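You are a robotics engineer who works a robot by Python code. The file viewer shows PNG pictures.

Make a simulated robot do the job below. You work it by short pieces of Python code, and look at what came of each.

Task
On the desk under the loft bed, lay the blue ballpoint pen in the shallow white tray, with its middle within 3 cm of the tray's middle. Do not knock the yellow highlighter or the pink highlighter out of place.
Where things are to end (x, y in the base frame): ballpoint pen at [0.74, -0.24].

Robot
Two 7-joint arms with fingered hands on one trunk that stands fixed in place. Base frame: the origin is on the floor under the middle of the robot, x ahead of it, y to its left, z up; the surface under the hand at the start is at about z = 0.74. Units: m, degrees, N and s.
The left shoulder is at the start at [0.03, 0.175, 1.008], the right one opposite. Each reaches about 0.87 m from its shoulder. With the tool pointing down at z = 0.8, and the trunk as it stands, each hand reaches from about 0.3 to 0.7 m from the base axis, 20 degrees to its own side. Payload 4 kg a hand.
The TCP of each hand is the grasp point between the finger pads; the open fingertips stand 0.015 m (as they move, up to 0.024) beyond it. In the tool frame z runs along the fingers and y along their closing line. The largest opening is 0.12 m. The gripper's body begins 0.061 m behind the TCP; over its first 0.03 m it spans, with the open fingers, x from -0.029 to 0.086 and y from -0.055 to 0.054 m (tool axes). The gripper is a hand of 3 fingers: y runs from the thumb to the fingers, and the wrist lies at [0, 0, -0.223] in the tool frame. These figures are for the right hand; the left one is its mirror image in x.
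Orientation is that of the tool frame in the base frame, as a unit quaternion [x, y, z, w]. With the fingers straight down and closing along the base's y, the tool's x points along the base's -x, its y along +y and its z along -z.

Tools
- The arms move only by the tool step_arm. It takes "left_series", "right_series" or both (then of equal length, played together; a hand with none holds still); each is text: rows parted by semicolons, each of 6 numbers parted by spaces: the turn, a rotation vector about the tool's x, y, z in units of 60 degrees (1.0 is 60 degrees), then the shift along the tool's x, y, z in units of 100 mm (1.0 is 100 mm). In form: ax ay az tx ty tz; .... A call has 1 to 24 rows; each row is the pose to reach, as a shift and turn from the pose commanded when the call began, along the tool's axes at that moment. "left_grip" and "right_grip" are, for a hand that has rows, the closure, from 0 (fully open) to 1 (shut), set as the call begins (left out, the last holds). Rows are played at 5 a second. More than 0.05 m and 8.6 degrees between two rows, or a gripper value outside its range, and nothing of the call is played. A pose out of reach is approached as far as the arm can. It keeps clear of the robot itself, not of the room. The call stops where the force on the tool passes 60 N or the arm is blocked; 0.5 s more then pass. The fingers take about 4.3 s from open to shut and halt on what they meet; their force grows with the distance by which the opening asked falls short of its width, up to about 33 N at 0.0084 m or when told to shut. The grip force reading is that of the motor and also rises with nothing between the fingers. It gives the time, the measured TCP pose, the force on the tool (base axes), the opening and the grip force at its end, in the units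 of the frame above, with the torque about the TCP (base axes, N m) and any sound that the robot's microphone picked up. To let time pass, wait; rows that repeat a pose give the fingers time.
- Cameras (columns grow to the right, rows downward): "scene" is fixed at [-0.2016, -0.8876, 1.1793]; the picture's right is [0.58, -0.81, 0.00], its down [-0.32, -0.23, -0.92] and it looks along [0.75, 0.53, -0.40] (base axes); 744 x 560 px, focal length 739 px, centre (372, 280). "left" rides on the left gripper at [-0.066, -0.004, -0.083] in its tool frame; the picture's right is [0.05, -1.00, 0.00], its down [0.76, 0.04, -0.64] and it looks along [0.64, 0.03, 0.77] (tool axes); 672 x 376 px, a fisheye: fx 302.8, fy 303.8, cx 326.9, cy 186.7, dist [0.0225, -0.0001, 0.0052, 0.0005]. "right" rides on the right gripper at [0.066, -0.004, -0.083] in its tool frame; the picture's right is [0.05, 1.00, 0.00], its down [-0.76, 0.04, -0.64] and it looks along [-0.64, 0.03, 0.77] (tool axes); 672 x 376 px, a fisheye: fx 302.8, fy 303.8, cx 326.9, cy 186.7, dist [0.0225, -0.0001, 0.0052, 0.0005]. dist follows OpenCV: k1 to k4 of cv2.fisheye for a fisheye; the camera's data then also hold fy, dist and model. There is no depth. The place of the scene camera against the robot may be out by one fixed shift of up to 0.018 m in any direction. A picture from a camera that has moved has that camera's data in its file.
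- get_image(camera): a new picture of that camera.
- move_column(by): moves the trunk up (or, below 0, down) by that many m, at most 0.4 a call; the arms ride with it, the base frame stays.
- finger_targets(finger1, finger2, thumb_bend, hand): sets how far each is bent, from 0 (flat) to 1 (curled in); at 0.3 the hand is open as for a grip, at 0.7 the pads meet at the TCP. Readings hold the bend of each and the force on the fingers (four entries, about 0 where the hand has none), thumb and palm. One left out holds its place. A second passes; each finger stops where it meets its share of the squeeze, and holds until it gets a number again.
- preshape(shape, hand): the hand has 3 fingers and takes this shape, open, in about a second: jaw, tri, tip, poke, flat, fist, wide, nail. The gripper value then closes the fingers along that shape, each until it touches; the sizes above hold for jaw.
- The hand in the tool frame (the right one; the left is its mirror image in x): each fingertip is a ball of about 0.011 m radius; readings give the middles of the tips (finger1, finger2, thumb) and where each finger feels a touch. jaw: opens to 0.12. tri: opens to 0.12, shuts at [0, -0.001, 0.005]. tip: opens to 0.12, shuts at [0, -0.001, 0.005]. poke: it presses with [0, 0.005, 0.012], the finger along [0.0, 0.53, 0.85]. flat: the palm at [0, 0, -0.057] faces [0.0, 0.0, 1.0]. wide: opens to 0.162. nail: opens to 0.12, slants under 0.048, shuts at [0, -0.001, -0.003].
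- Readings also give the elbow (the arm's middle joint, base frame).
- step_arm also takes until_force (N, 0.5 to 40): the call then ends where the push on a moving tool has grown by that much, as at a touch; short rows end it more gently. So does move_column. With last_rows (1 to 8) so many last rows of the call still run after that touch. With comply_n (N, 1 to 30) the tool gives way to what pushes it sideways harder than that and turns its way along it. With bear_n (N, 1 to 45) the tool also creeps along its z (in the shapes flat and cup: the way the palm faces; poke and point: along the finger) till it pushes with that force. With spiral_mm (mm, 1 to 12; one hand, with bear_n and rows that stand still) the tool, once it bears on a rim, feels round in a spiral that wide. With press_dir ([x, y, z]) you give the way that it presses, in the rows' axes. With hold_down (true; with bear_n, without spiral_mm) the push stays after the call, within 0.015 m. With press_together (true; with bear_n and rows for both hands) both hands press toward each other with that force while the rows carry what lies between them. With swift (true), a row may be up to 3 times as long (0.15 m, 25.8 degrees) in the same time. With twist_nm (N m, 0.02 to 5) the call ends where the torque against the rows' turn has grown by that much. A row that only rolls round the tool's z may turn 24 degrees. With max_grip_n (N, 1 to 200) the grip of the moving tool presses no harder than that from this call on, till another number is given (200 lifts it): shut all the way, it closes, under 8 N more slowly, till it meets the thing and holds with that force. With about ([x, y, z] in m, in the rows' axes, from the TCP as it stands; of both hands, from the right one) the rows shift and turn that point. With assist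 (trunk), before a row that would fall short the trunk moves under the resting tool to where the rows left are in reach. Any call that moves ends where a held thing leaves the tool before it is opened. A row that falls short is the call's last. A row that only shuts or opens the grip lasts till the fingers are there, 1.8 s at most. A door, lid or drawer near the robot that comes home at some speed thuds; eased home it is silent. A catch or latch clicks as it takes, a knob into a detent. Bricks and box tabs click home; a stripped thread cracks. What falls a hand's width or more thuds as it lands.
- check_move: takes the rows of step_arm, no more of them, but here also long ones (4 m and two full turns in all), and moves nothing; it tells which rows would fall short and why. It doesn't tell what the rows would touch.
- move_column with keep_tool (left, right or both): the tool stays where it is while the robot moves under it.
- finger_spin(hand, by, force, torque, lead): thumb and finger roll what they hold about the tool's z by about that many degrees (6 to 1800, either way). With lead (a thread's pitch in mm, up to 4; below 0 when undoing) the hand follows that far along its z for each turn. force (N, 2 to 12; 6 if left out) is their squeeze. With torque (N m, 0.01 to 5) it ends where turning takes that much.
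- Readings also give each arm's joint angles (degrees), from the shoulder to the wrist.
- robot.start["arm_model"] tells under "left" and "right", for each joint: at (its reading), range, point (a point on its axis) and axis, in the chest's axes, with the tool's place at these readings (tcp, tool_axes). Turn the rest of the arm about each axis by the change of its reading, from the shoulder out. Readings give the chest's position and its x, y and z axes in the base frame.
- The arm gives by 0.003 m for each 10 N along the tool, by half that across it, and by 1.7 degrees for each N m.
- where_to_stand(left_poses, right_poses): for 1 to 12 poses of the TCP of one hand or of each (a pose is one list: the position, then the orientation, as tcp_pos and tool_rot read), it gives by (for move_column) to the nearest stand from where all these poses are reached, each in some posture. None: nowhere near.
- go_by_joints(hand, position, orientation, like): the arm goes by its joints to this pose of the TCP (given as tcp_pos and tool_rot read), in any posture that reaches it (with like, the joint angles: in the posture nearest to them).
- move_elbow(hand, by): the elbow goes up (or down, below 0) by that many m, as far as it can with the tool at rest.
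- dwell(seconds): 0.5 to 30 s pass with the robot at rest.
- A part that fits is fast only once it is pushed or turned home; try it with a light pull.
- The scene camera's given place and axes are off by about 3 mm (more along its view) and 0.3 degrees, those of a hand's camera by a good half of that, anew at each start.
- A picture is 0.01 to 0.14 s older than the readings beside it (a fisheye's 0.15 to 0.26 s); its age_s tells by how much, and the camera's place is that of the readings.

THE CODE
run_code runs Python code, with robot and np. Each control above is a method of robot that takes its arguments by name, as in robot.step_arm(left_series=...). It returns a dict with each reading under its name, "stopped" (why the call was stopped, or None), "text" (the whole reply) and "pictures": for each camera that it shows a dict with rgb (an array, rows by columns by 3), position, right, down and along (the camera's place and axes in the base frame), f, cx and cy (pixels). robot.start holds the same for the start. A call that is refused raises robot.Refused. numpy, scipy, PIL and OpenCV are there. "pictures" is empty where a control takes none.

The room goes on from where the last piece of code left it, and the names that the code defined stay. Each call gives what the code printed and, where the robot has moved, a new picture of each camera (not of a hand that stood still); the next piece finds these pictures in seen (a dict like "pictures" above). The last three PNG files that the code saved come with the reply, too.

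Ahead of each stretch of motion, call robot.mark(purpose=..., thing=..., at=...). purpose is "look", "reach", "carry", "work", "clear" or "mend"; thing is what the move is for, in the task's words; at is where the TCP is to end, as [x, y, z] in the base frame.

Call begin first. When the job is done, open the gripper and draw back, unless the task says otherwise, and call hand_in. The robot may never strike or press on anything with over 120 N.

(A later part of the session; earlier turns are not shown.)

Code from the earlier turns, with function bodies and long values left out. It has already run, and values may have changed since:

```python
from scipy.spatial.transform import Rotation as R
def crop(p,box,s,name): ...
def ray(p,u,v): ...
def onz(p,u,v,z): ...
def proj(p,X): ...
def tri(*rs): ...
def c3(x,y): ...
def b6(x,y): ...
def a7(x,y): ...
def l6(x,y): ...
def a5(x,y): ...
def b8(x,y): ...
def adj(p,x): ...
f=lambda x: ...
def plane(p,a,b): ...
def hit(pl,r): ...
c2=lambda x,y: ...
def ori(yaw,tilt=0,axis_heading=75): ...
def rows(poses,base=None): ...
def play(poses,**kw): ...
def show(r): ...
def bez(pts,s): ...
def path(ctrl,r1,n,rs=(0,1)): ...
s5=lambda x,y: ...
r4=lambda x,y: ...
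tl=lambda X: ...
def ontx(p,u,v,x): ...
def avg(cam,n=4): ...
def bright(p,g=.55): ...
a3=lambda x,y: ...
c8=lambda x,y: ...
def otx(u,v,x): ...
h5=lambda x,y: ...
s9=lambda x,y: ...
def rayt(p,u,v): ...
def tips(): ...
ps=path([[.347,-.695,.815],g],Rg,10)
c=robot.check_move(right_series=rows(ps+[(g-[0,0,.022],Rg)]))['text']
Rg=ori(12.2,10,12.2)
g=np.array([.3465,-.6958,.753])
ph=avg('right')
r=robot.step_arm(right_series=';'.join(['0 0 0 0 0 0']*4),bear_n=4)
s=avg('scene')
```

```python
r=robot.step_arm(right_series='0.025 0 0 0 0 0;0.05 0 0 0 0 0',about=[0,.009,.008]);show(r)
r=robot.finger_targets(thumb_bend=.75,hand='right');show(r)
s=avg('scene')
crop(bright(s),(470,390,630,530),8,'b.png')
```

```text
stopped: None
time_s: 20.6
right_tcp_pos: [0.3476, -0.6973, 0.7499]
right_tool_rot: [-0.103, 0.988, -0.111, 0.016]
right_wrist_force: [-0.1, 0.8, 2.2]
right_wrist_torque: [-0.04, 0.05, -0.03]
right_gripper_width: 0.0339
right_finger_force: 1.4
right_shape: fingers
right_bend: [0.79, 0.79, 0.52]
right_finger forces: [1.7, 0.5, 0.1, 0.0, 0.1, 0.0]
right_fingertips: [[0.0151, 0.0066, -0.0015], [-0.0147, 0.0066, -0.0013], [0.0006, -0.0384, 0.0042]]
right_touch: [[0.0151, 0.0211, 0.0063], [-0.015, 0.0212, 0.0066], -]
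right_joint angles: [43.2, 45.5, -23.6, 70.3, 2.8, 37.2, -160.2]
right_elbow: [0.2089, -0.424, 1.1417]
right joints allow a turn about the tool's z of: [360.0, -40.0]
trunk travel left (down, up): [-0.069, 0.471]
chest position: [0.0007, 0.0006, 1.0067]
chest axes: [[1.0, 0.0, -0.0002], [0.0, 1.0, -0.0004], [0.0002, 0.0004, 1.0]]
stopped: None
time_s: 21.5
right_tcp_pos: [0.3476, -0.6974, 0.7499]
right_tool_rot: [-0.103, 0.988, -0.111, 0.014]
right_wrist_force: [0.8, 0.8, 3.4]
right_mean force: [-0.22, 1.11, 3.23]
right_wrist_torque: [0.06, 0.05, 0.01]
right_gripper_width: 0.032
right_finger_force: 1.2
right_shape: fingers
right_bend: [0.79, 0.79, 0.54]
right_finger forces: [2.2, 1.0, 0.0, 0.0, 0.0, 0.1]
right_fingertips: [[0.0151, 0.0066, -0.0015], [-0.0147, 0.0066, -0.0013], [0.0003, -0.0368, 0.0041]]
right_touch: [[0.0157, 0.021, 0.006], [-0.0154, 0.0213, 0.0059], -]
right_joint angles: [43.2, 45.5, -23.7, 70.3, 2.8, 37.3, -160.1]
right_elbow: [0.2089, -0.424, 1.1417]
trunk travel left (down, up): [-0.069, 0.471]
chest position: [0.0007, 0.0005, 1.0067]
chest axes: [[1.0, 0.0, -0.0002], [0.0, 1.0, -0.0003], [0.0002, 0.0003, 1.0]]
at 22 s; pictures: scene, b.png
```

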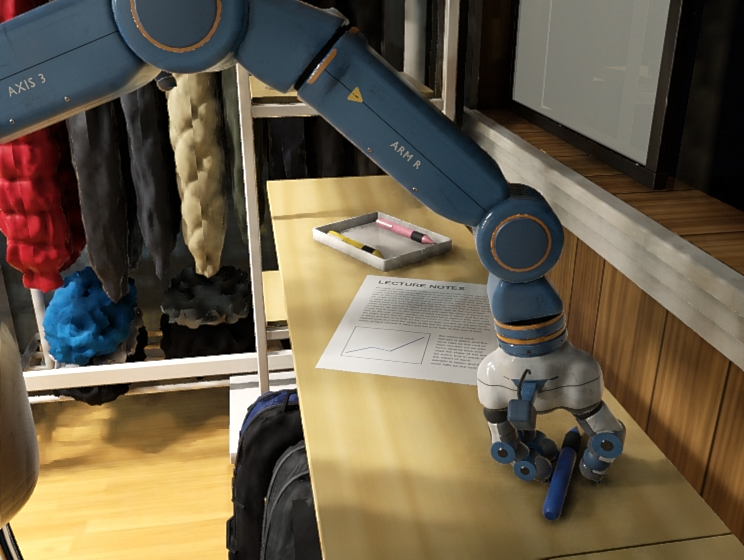

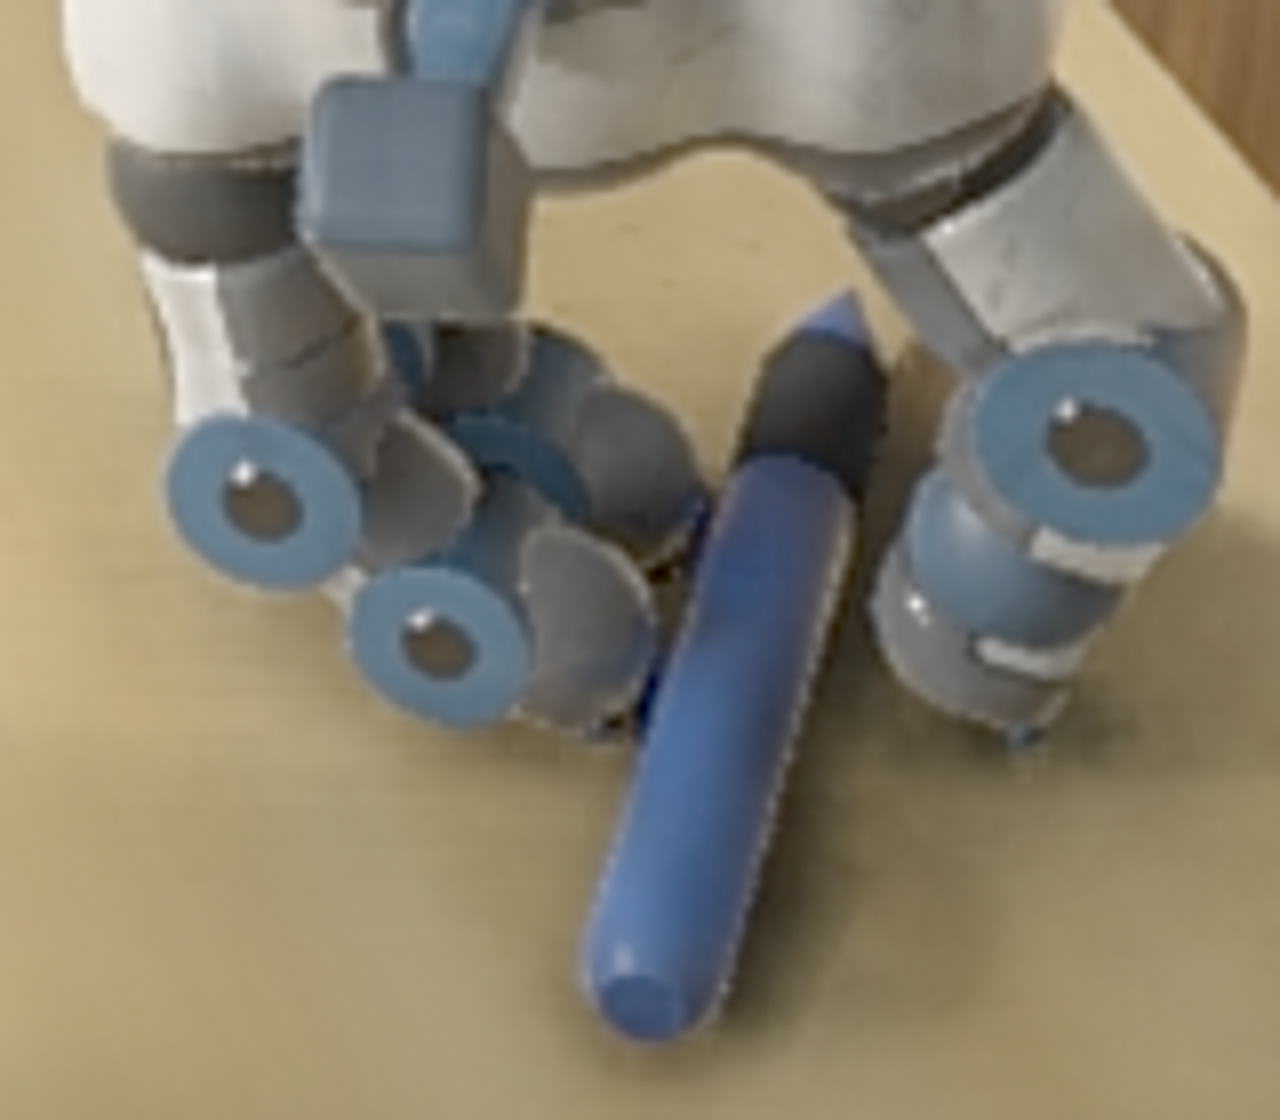

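```python
def brief(r): print(r['time_s'],r['stopped'],r['right_tcp_pos'],'w',r['right_gripper_width'],'F',r['right_finger_force'],r['right_bend'],r['right_finger forces'],'\n  tips',r['right_fingertips'],'\n  touch',r.get('right_touch'),r['right_wrist_force'])
last=None
for i in range(8):
    r=robot.dwell(seconds=.7);brief(r)
    y=r['right_fingertips'][2][1]
    if r['right_finger forces'][4]>1.2 or (last is not None and abs(y-last)<.0004): break
    last=y
s=avg('scene');ph1=avg('right')
crop(bright(s),(470,390,630,530),8,'b.png')
crop(bright(ph1),(100,0,560,320),3,'a.png')
```

```text
22.2 None [0.3476, -0.6974, 0.7499] w 0.0314 F 1.8 [0.79, 0.79, 0.54] [2.2, 1.0, 0.0, 0.1, 0.1, 0.1] 
  tips [[0.0151, 0.0066, -0.0015], [-0.0147, 0.0066, -0.0013], [0.0003, -0.0368, 0.0041]] 
  touch [[0.0147, 0.0212, 0.0063], [-0.0151, 0.0209, 0.006], None] [0.8, 1.0, 3.7]
22.9 None [0.3476, -0.6974, 0.7499] w 0.0314 F 1.9 [0.79, 0.79, 0.54] [2.1, 1.0, 0.1, 0.1, 0.0, 0.0] 
  tips [[0.0151, 0.0066, -0.0015], [-0.0147, 0.0066, -0.0013], [0.0003, -0.0368, 0.0041]] 
  touch [[0.0148, 0.0213, 0.0064], [-0.0155, 0.0214, 0.0058], None] [0.4, 0.8, 3.0]
at 23 s; pictures: scene, b.png, a.png
```

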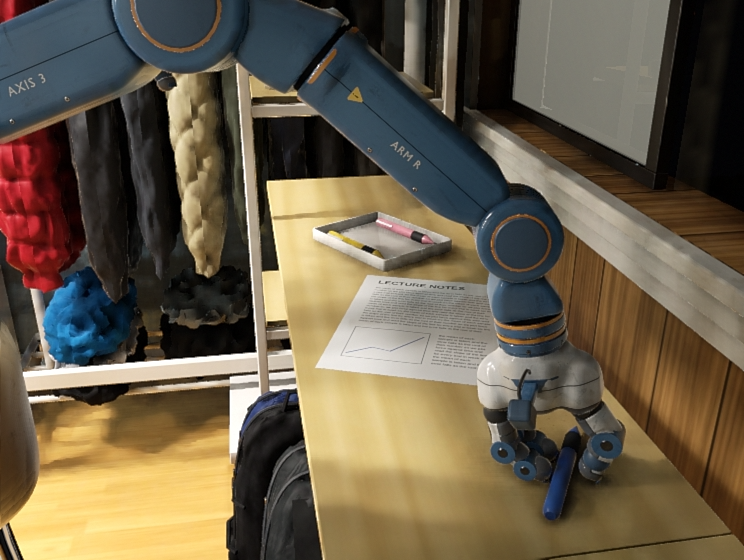

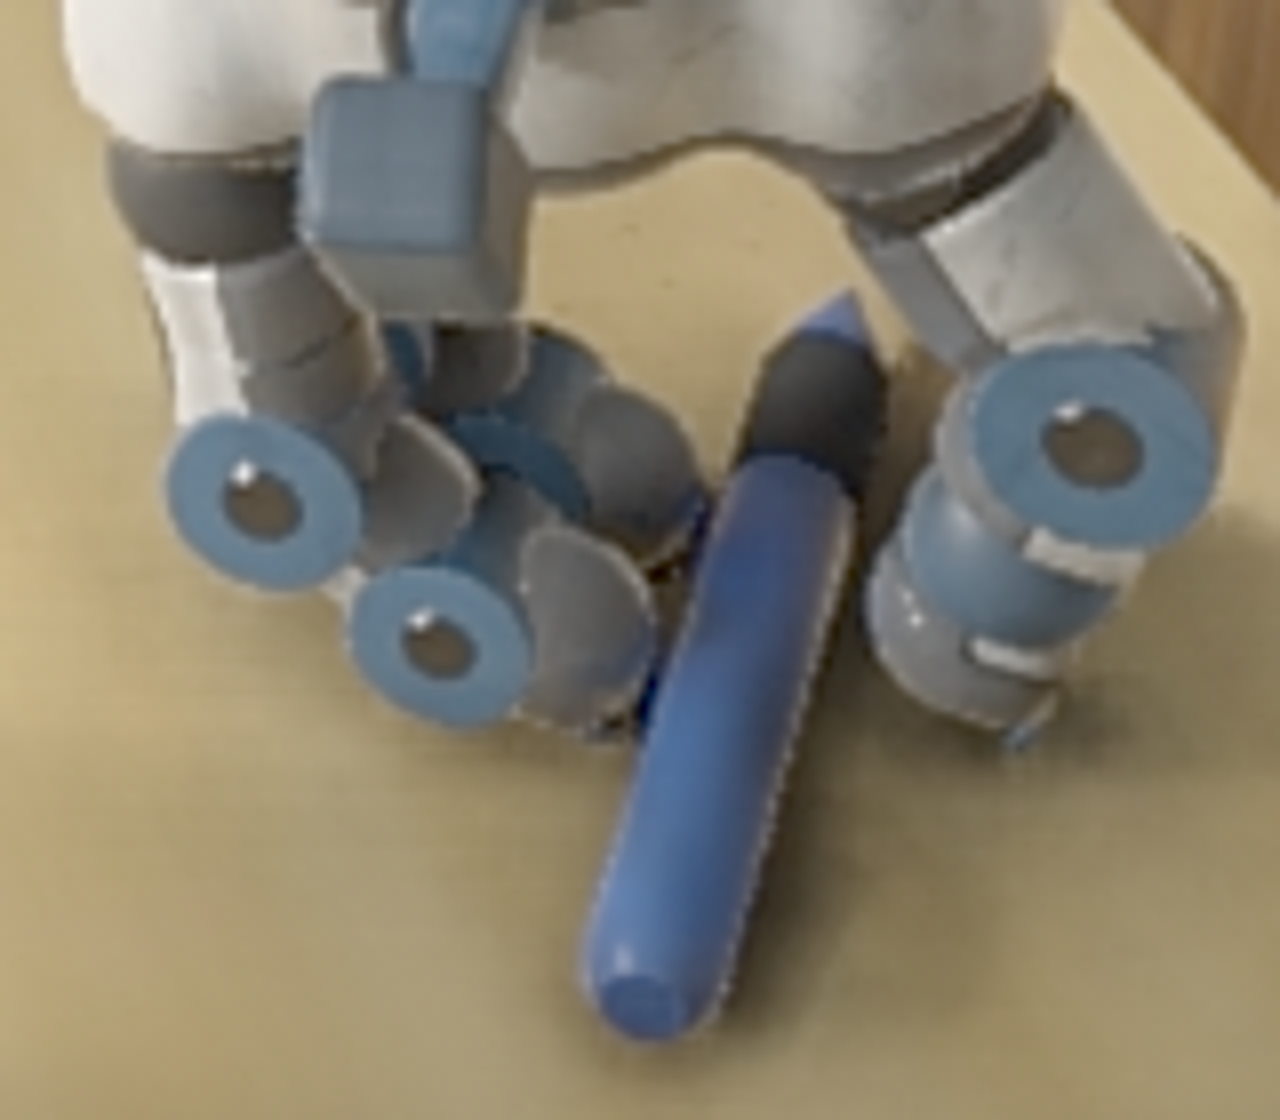

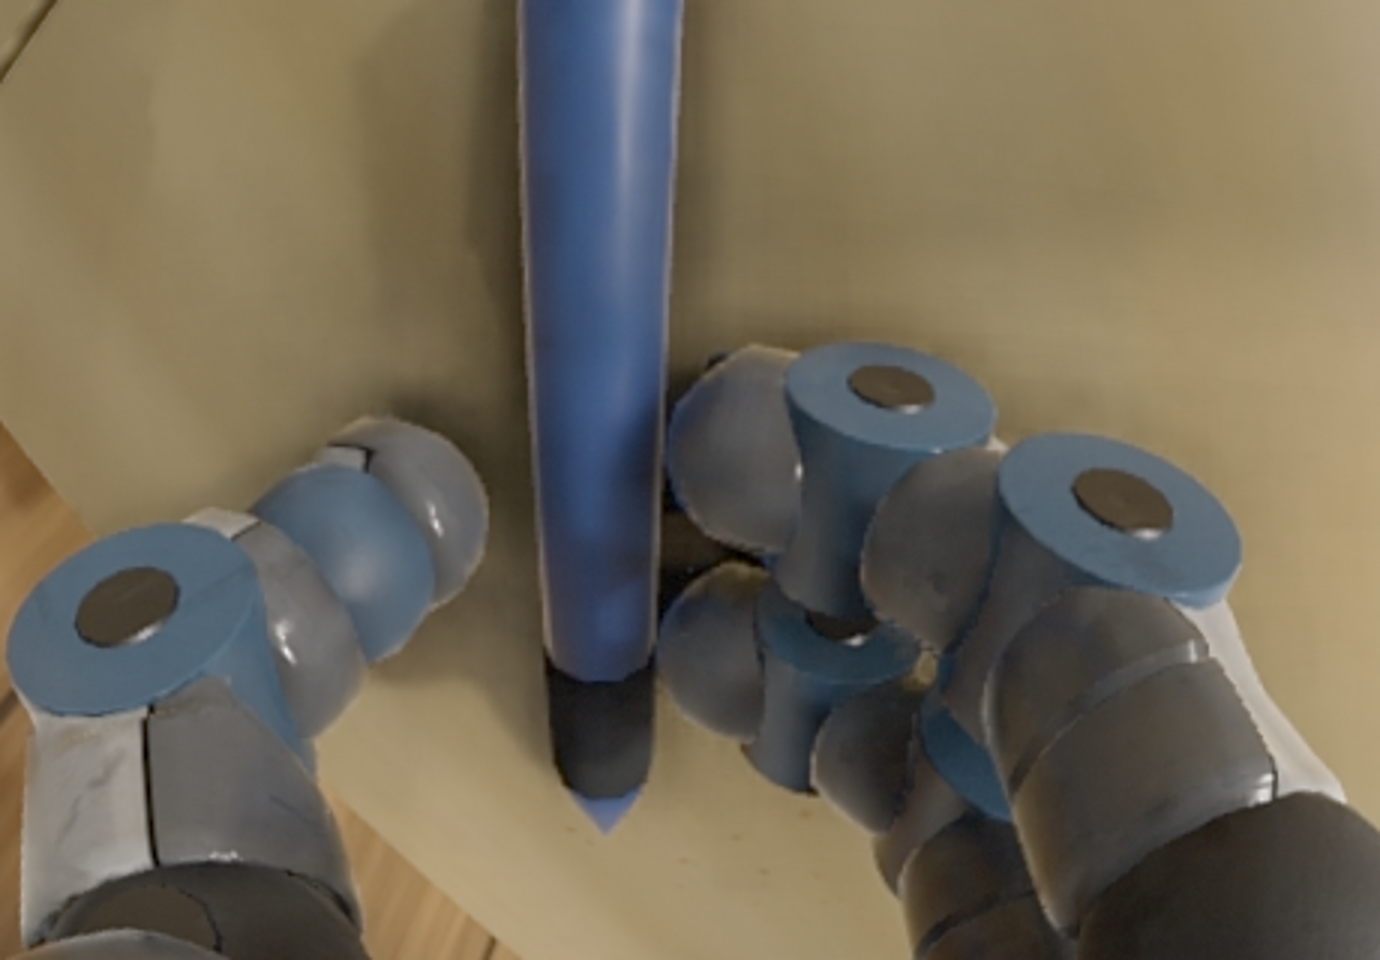

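```python
r=robot.step_arm(right_series='-0.015 0 0 0 0 -0.009',about=[0,.009,.008],max_grip_n=3.5);brief(r)
r=robot.finger_targets(thumb_bend=.76,hand='right');brief(r)
last=r['right_fingertips'][2][1]
if last>-.0355:
  for i in range(6):
    if r['right_finger forces'][4]>1.2: break
    r=robot.dwell(seconds=.6);brief(r)
    y=r['right_fingertips'][2][1]
    if abs(y-last)<.0004: break
    last=y
s=avg('scene');ph1=avg('right')
crop(bright(s),(470,390,630,530),8,'b.png')
crop(bright(ph1),(100,0,560,320),3,'a.png')
```

```text
23.6 None [0.3468, -0.6978, 0.7514] w 0.0307 F 0.0 [0.79, 0.79, 0.56] [0.1, 0.4, 0.0, 0.1, 0.0, 0.1] 
  tips [[0.0151, 0.007, -0.0007], [-0.0147, 0.0066, -0.0013], [-0.0006, -0.0362, 0.0039]] 
  touch [None, [-0.0156, 0.009, 0.0085], None] [-0.2, 0.3, 0.3]
24.5 None [0.3471, -0.6975, 0.7514] w 0.029 F 0.7 [0.79, 0.79, 0.57] [0.0, 0.2, 0.0, 0.0, 0.6, 0.0] 
  tips [[0.0151, 0.007, -0.0007], [-0.0147, 0.0066, -0.0013], [-0.0004, -0.033, 0.004]] 
  touch [None, None, [0.0005, -0.0358, 0.0186]] [0.6, -0.8, 1.7]
25.1 None [0.3471, -0.6975, 0.7514] w 0.029 F 0.8 [0.79, 0.79, 0.57] [0.0, 0.1, 0.0, 0.0, 0.8, 0.0] 
  tips [[0.0151, 0.007, -0.0007], [-0.0147, 0.0066, -0.0013], [-0.0004, -0.033, 0.004]] 
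  touch [None, None, [0.0001, -0.0359, 0.0194]] [1.1, -1.1, 1.1]
at 25 s; pictures: scene, b.png, a.png
```

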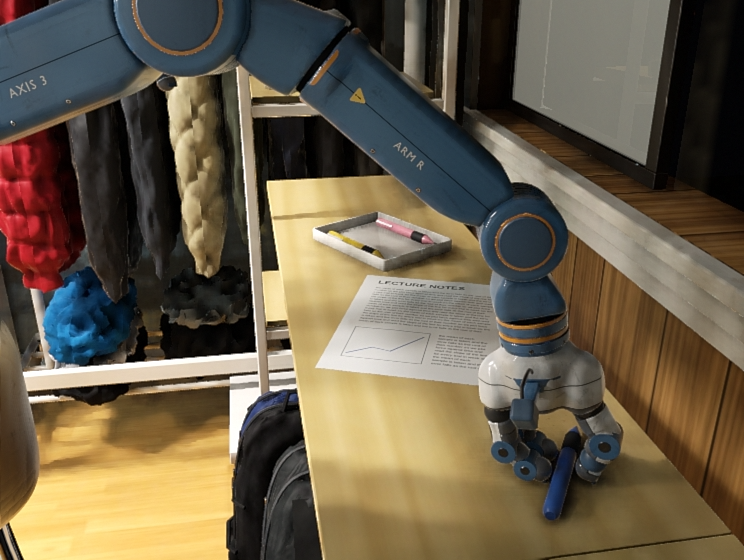

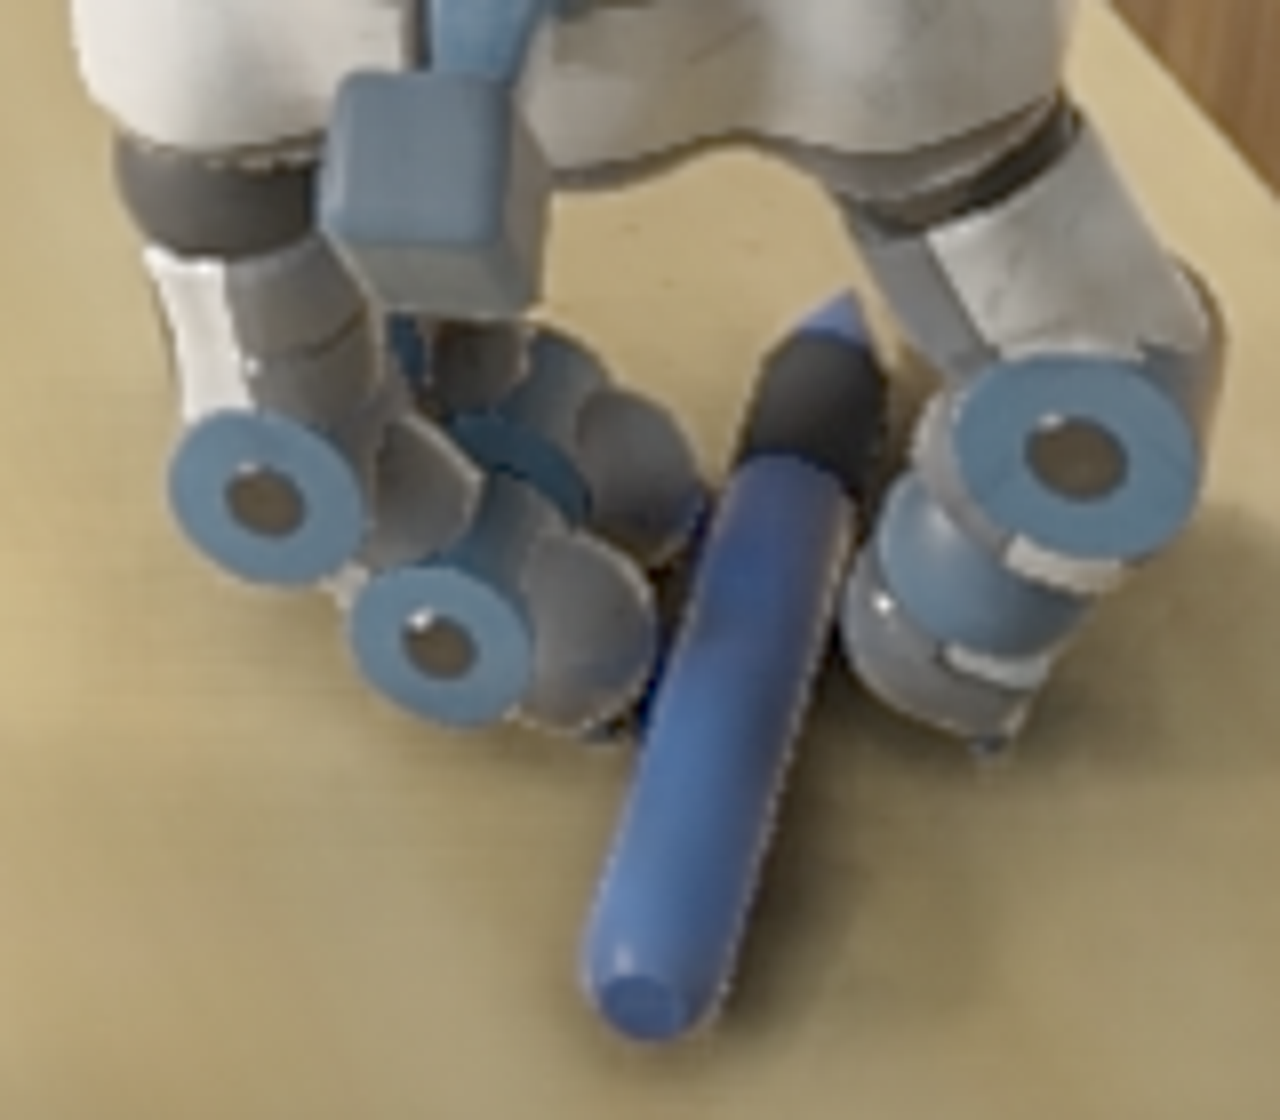

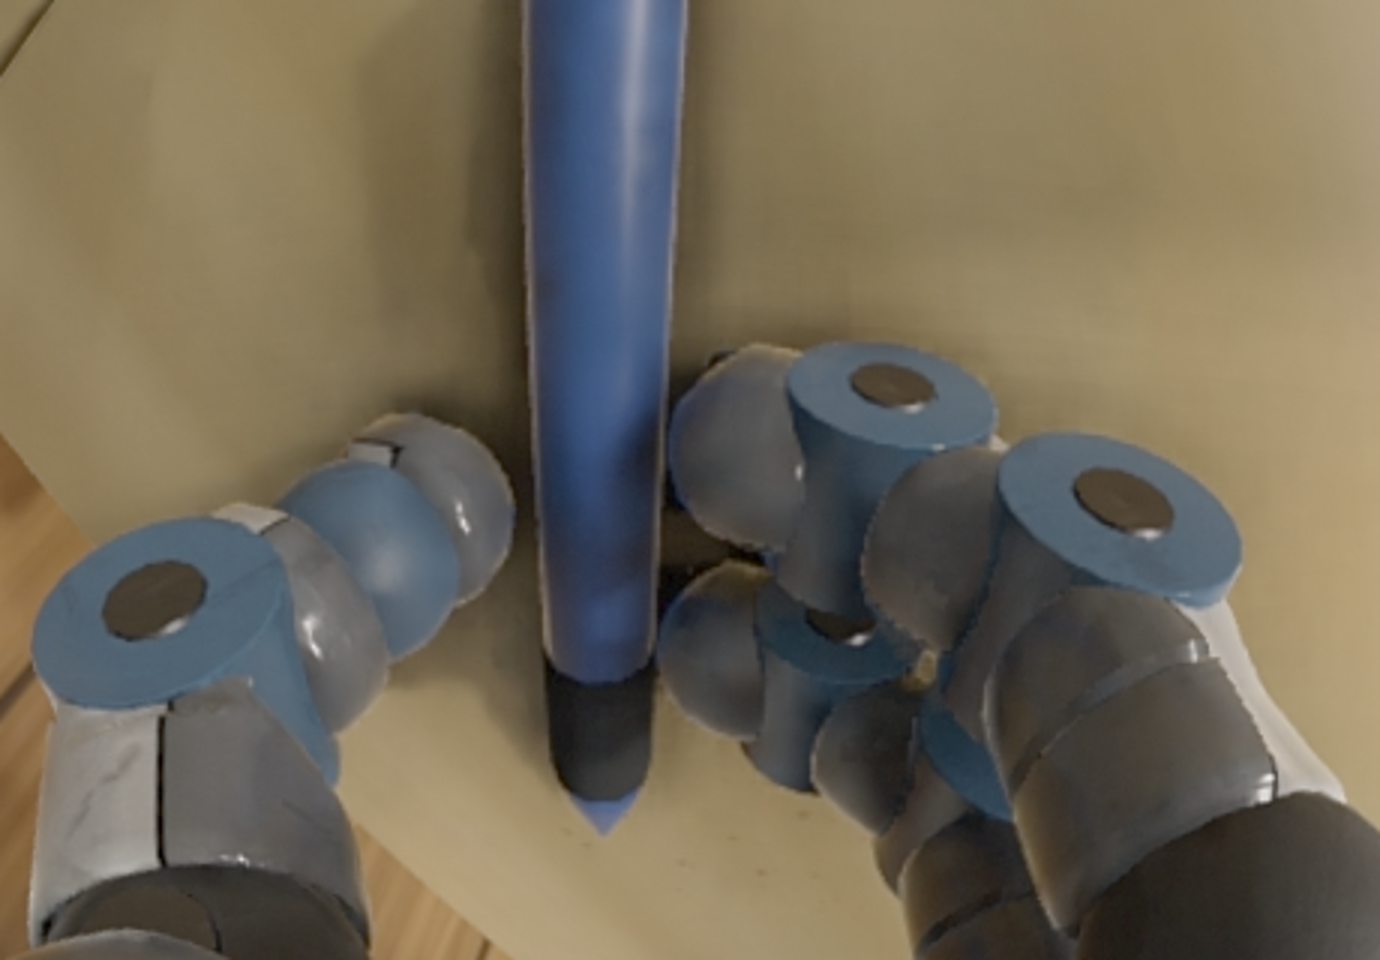

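```python
r=robot.finger_targets(finger1=1,finger2=1,hand='right');brief(r)
s=avg('scene');ph2=avg('right')
crop(bright(s),(470,390,630,530),8,'b.png')
crop(bright(ph2),(100,0,560,320),3,'a.png')
```

```text
26.4 None [0.3471, -0.6985, 0.7516] w 0.0259 F 1.1 [0.8, 0.8, 0.58] [0.0, 0.2, 0.0, 0.0, 2.4, 0.0] 
  tips [[0.0149, 0.0038, -0.0013], [-0.0149, 0.0044, -0.0004], [0.0005, -0.033, 0.0054]] 
  touch [None, None, [0.0006, -0.0351, 0.0186]] [0.2, -0.4, 2.6]
at 26 s; pictures: scene, right, b.png, a.png
```

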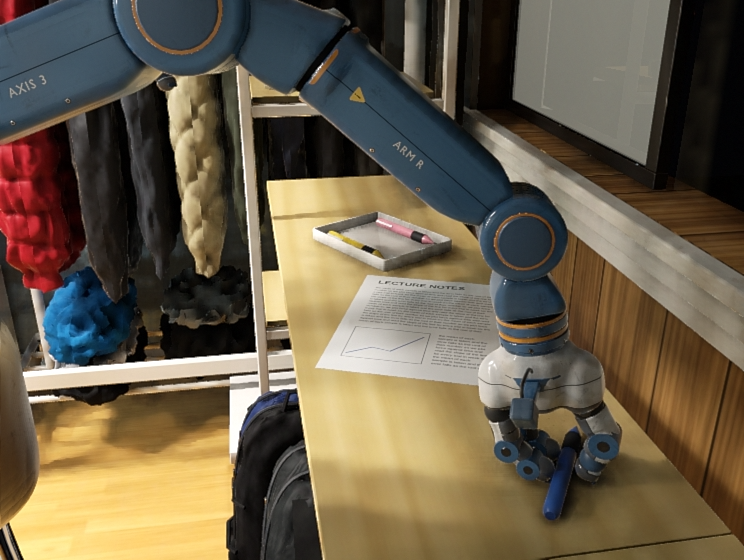

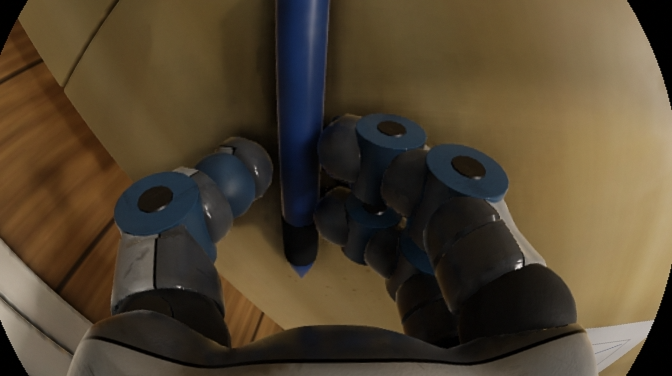

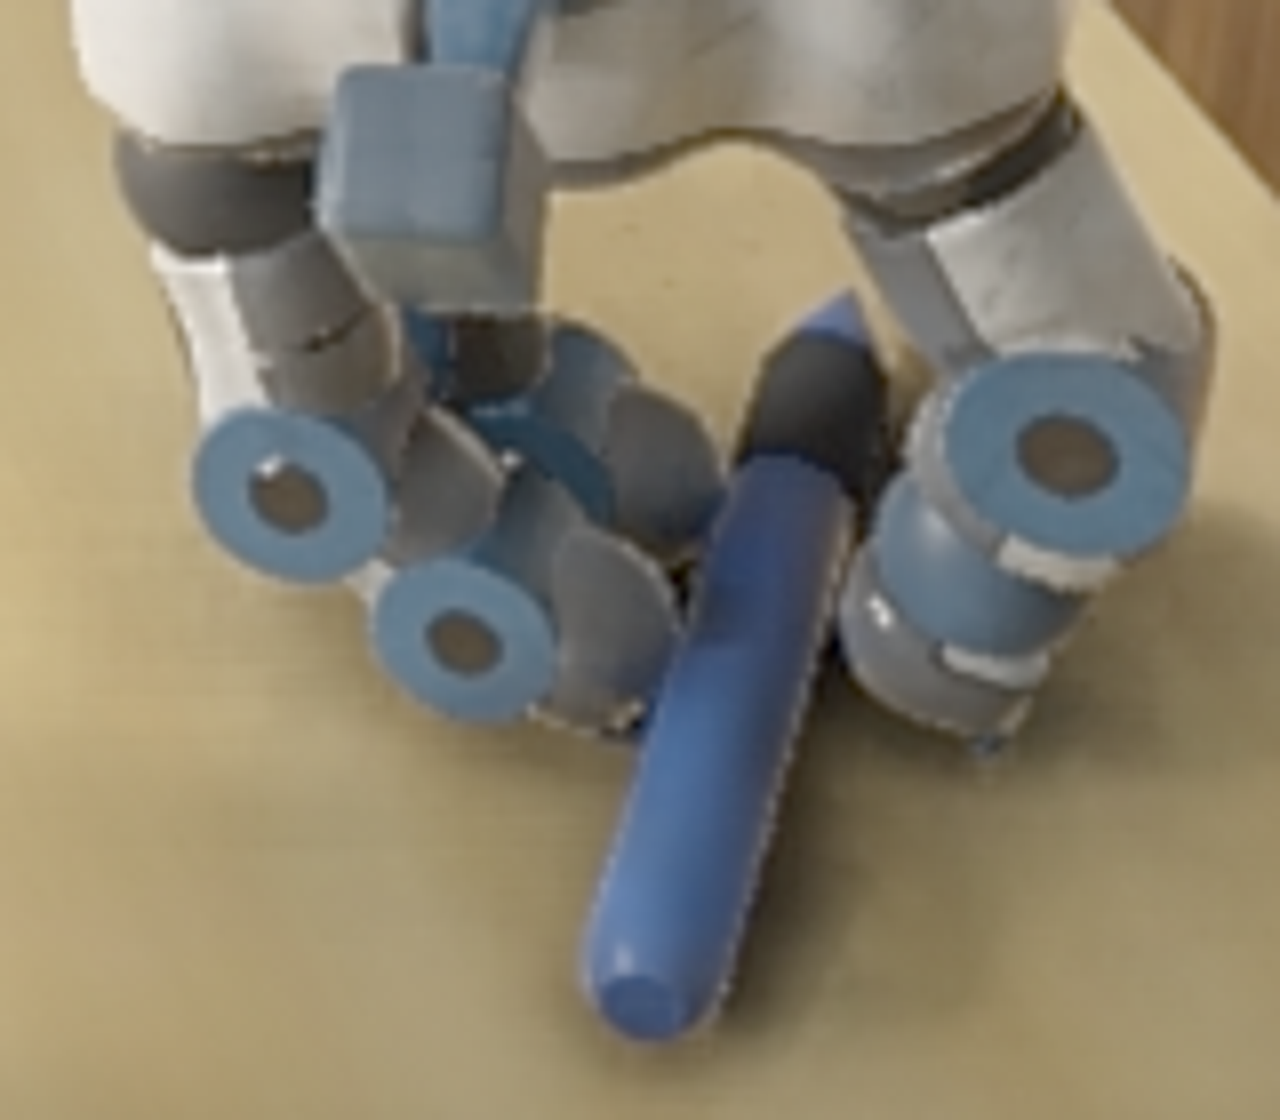

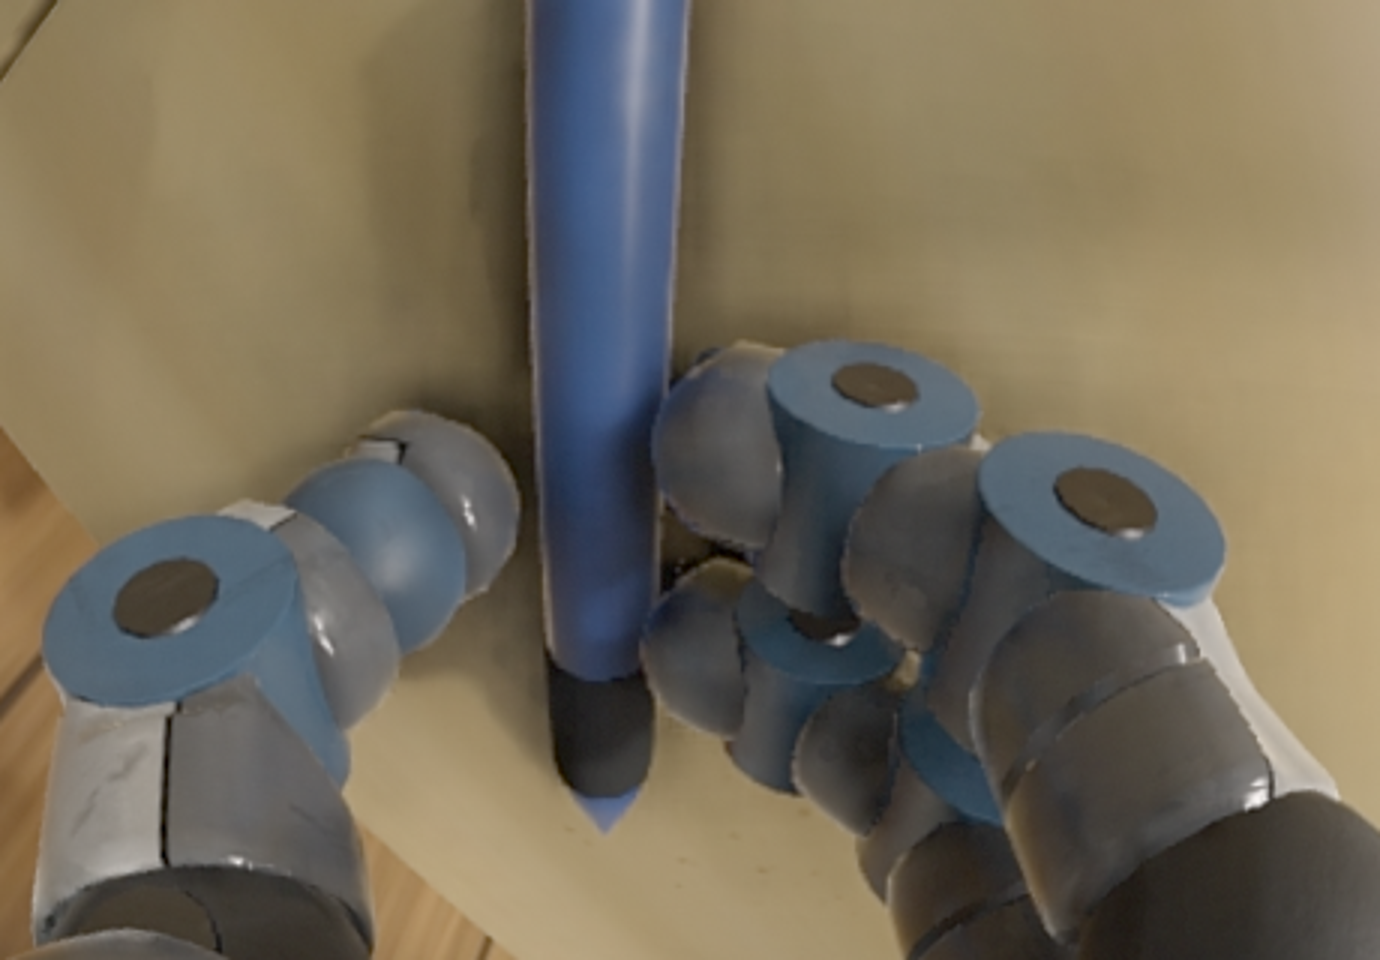

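```python
last=r['right_gripper_width']
for i in range(5):
    r=robot.dwell(seconds=.8);brief(r)
    w=r['right_gripper_width']
    if abs(w-last)<.0004 or sum(r['right_finger forces'][:2])>1.5: break
    last=w
s=avg('scene');ph2=avg('right')
crop(bright(s),(470,390,630,530),8,'b.png')
crop(bright(ph2),(100,0,560,320),3,'a.png')
```

```text
27.2 None [0.3471, -0.6985, 0.7516] w 0.0232 F 0.9 [0.82, 0.83, 0.58] [0.0, 0.1, 0.1, 0.0, 2.5, 0.1] 
  tips [[0.0155, 0.0004, -0.0042], [-0.0148, 0.0011, -0.0031], [0.0005, -0.033, 0.0054]] 
  touch [None, None, [0.0001, -0.0348, 0.0182]] [-0.6, -0.4, 1.9]
28.1 None [0.3471, -0.6982, 0.7516] w 0.0214 F 2.9 [0.85, 0.85, 0.58] [0.8, 0.8, 0.2, 0.1, 4.3, 0.1] 
  tips [[0.0153, -0.0018, -0.0058], [-0.0146, -0.002, -0.0055], [0.0005, -0.033, 0.0054]] 
  touch [[0.0147, -0.0092, 0.0034], [-0.0161, -0.0099, 0.0043], [-0.0008, -0.0308, 0.0149]] [-0.8, -0.2, 2.4]
at 28 s; pictures: scene, right, b.png, a.png
```

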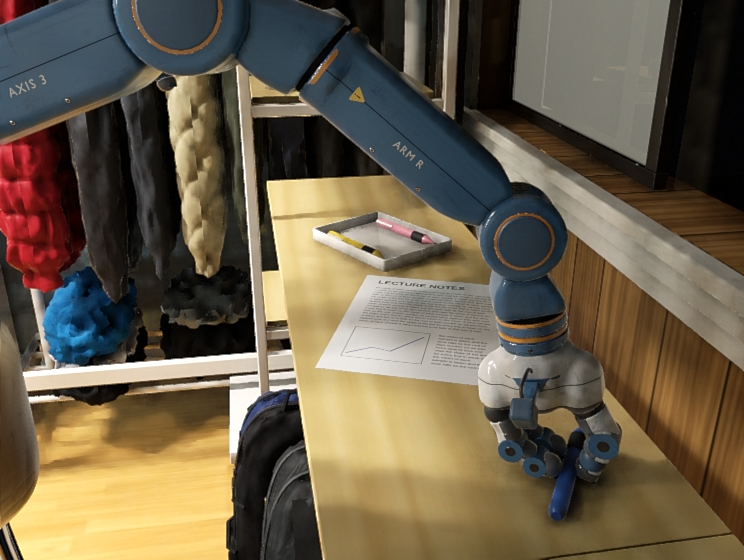

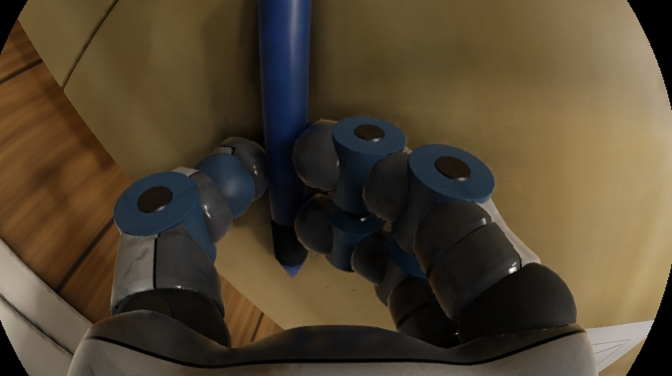

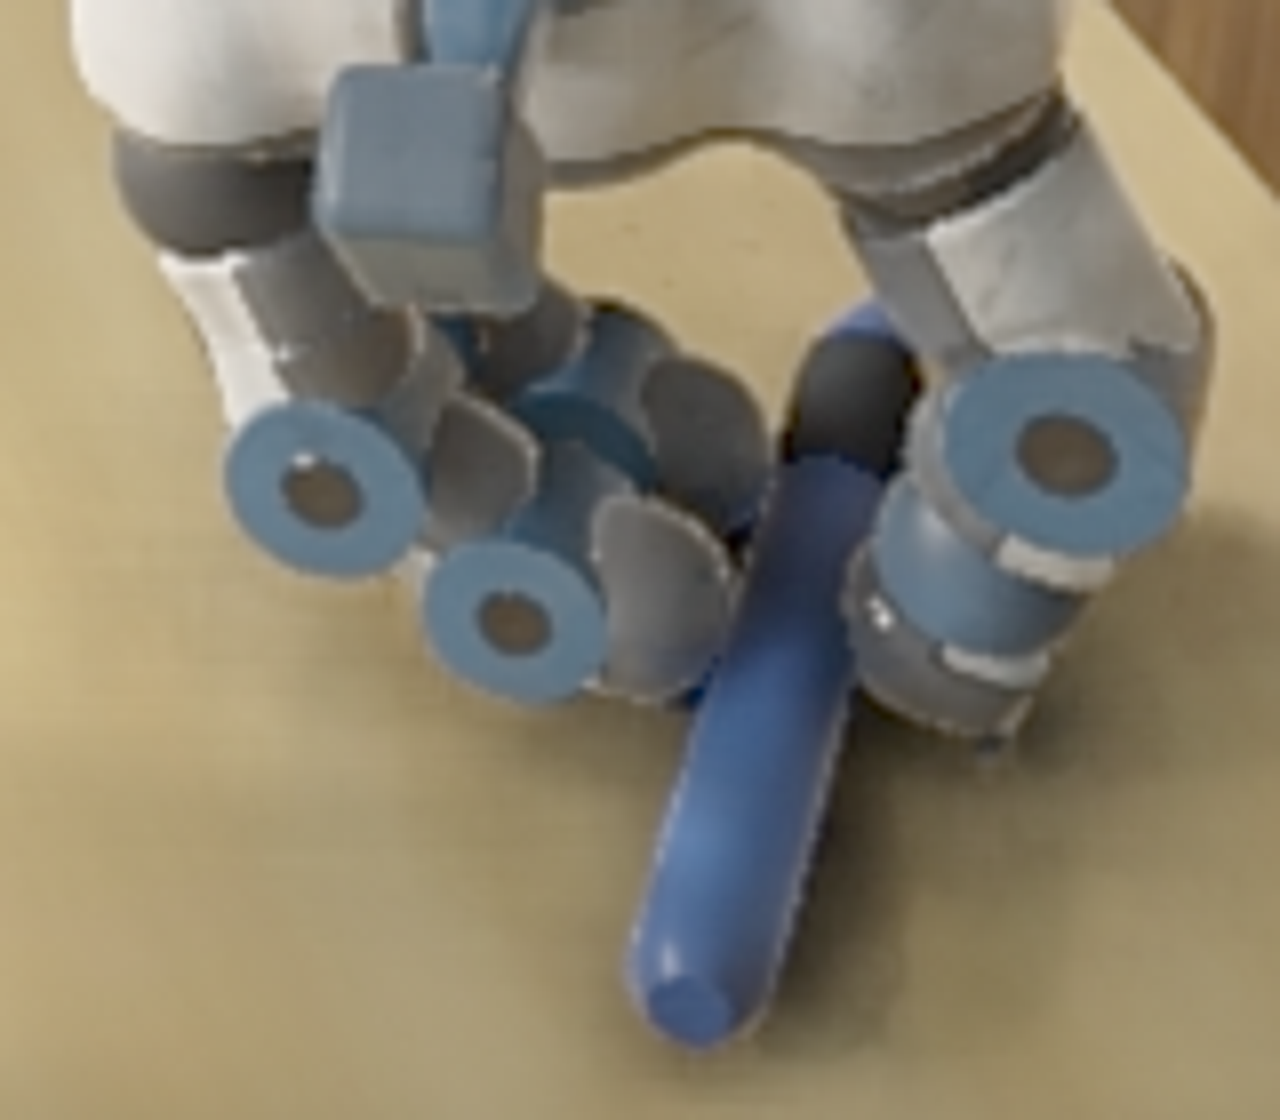

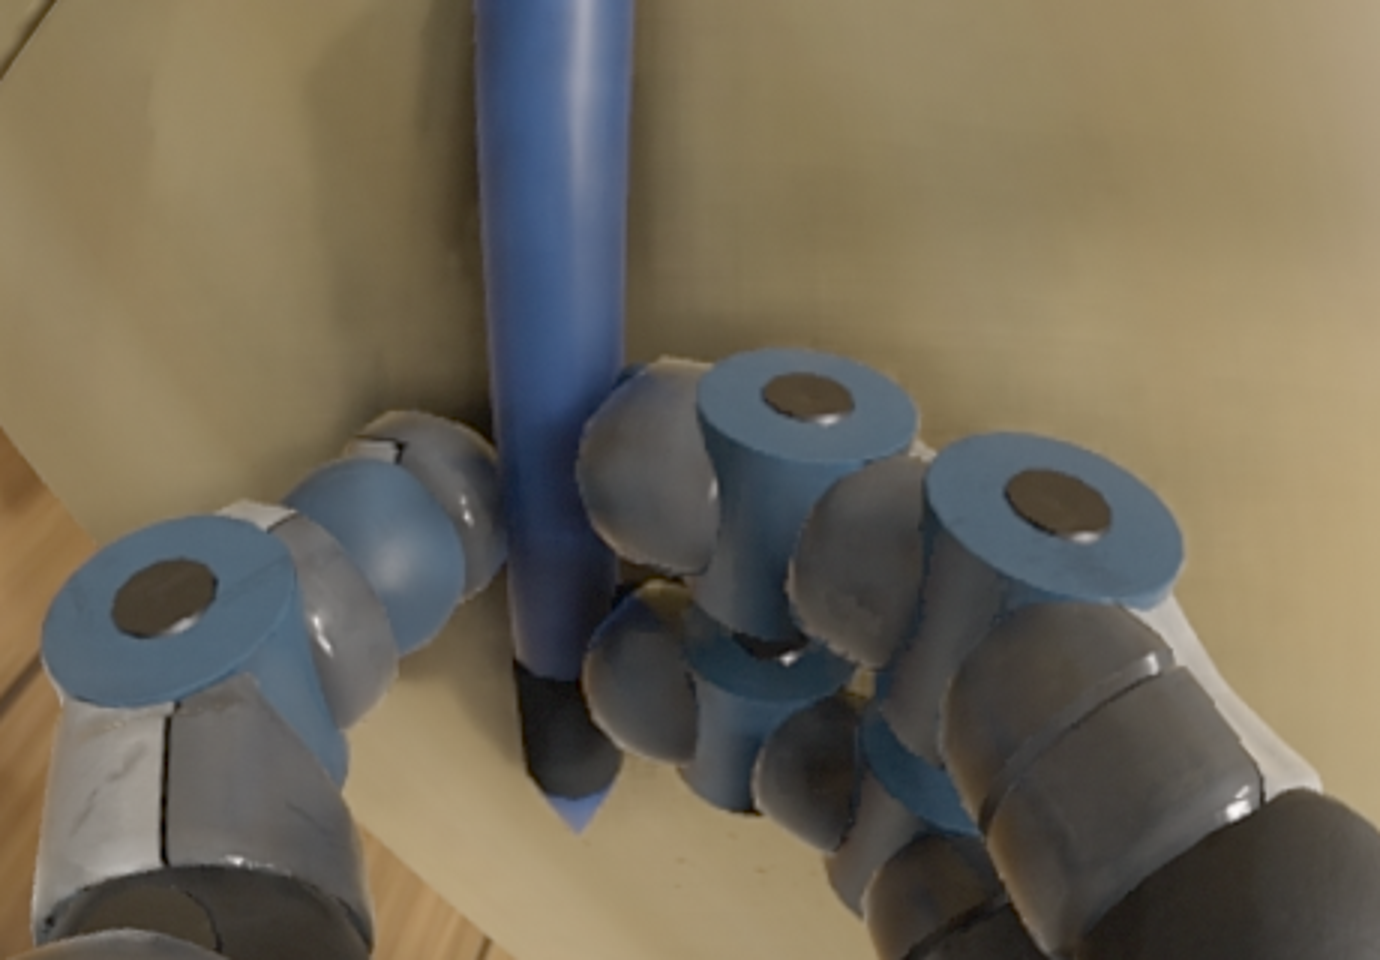

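```python
def heights(r):
    T=np.array(r['right_tcp_pos']);Q=R.from_quat(r['right_tool_rot'])
    print('  tilt',np.degrees(np.arccos(-Q.apply([0,0,1])[2])).round(1),'tip h',[round((T+Q.apply(t))[2]-.7405,4) for t in r['right_fingertips']],'touch h',[None if t is None else round((T+Q.apply(t))[2]-.7405,4) for t in (r.get('right_touch') or [])])
heights(r)
r=robot.finger_targets(finger1=.82,finger2=.82,hand='right');brief(r);heights(r)
r=robot.step_arm(right_series='0.028 0 0 0 0 -0.004;0.055 0 0 0 0 -0.008',about=[0,-.035,.0186]);brief(r);heights(r)
s=avg('scene');ph2=avg('right')
crop(bright(s),(470,390,630,530),8,'b.png')
crop(bright(ph2),(100,0,560,320),3,'a.png')
```

```text
tilt 12.2 tip h [np.float64(0.0172), np.float64(0.0169), np.float64(0.0128)] touch h [np.float64(0.0097), np.float64(0.009), np.float64(0.0031)]
28.9 None [0.3471, -0.6981, 0.7514] w 0.0208 F 2.3 [0.84, 0.84, 0.58] [0.6, 0.6, 0.0, 0.0, 3.6, 0.0] 
  tips [[0.0147, -0.0029, -0.004], [-0.0145, -0.0028, -0.005], [0.0005, -0.033, 0.0054]] 
  touch [[0.0159, -0.0095, 0.0046], [-0.0154, -0.0088, 0.0049], [0.0007, -0.0314, 0.0153]] [-0.1, 1.2, 2.8]
  tilt 12.2 tip h [np.float64(0.0154), np.float64(0.0164), np.float64(0.0126)] touch h [np.float64(0.0084), np.float64(0.008), np.float64(0.0026)]
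29.6 None [0.3462, -0.6949, 0.7492] w 0.0208 F 1.3 [0.84, 0.84, 0.58] [0.4, 0.5, 0.0, 0.1, 1.6, 0.0] 
  tips [[0.0147, -0.0029, -0.004], [-0.0145, -0.0028, -0.005], [-0.0004, -0.0334, 0.0055]] 
  touch [[0.0136, -0.0093, 0.0041], [-0.0163, -0.01, 0.005], [0.0001, -0.0234, 0.0053]] [1.1, -0.6, 1.3]
  tilt 15.2 tip h [np.float64(0.0133), np.float64(0.0143), np.float64(0.0121)] touch h [np.float64(0.0071), np.float64(0.0066), np.float64(0.0097)]
at 30 s; pictures: scene, right, b.png, a.png
```

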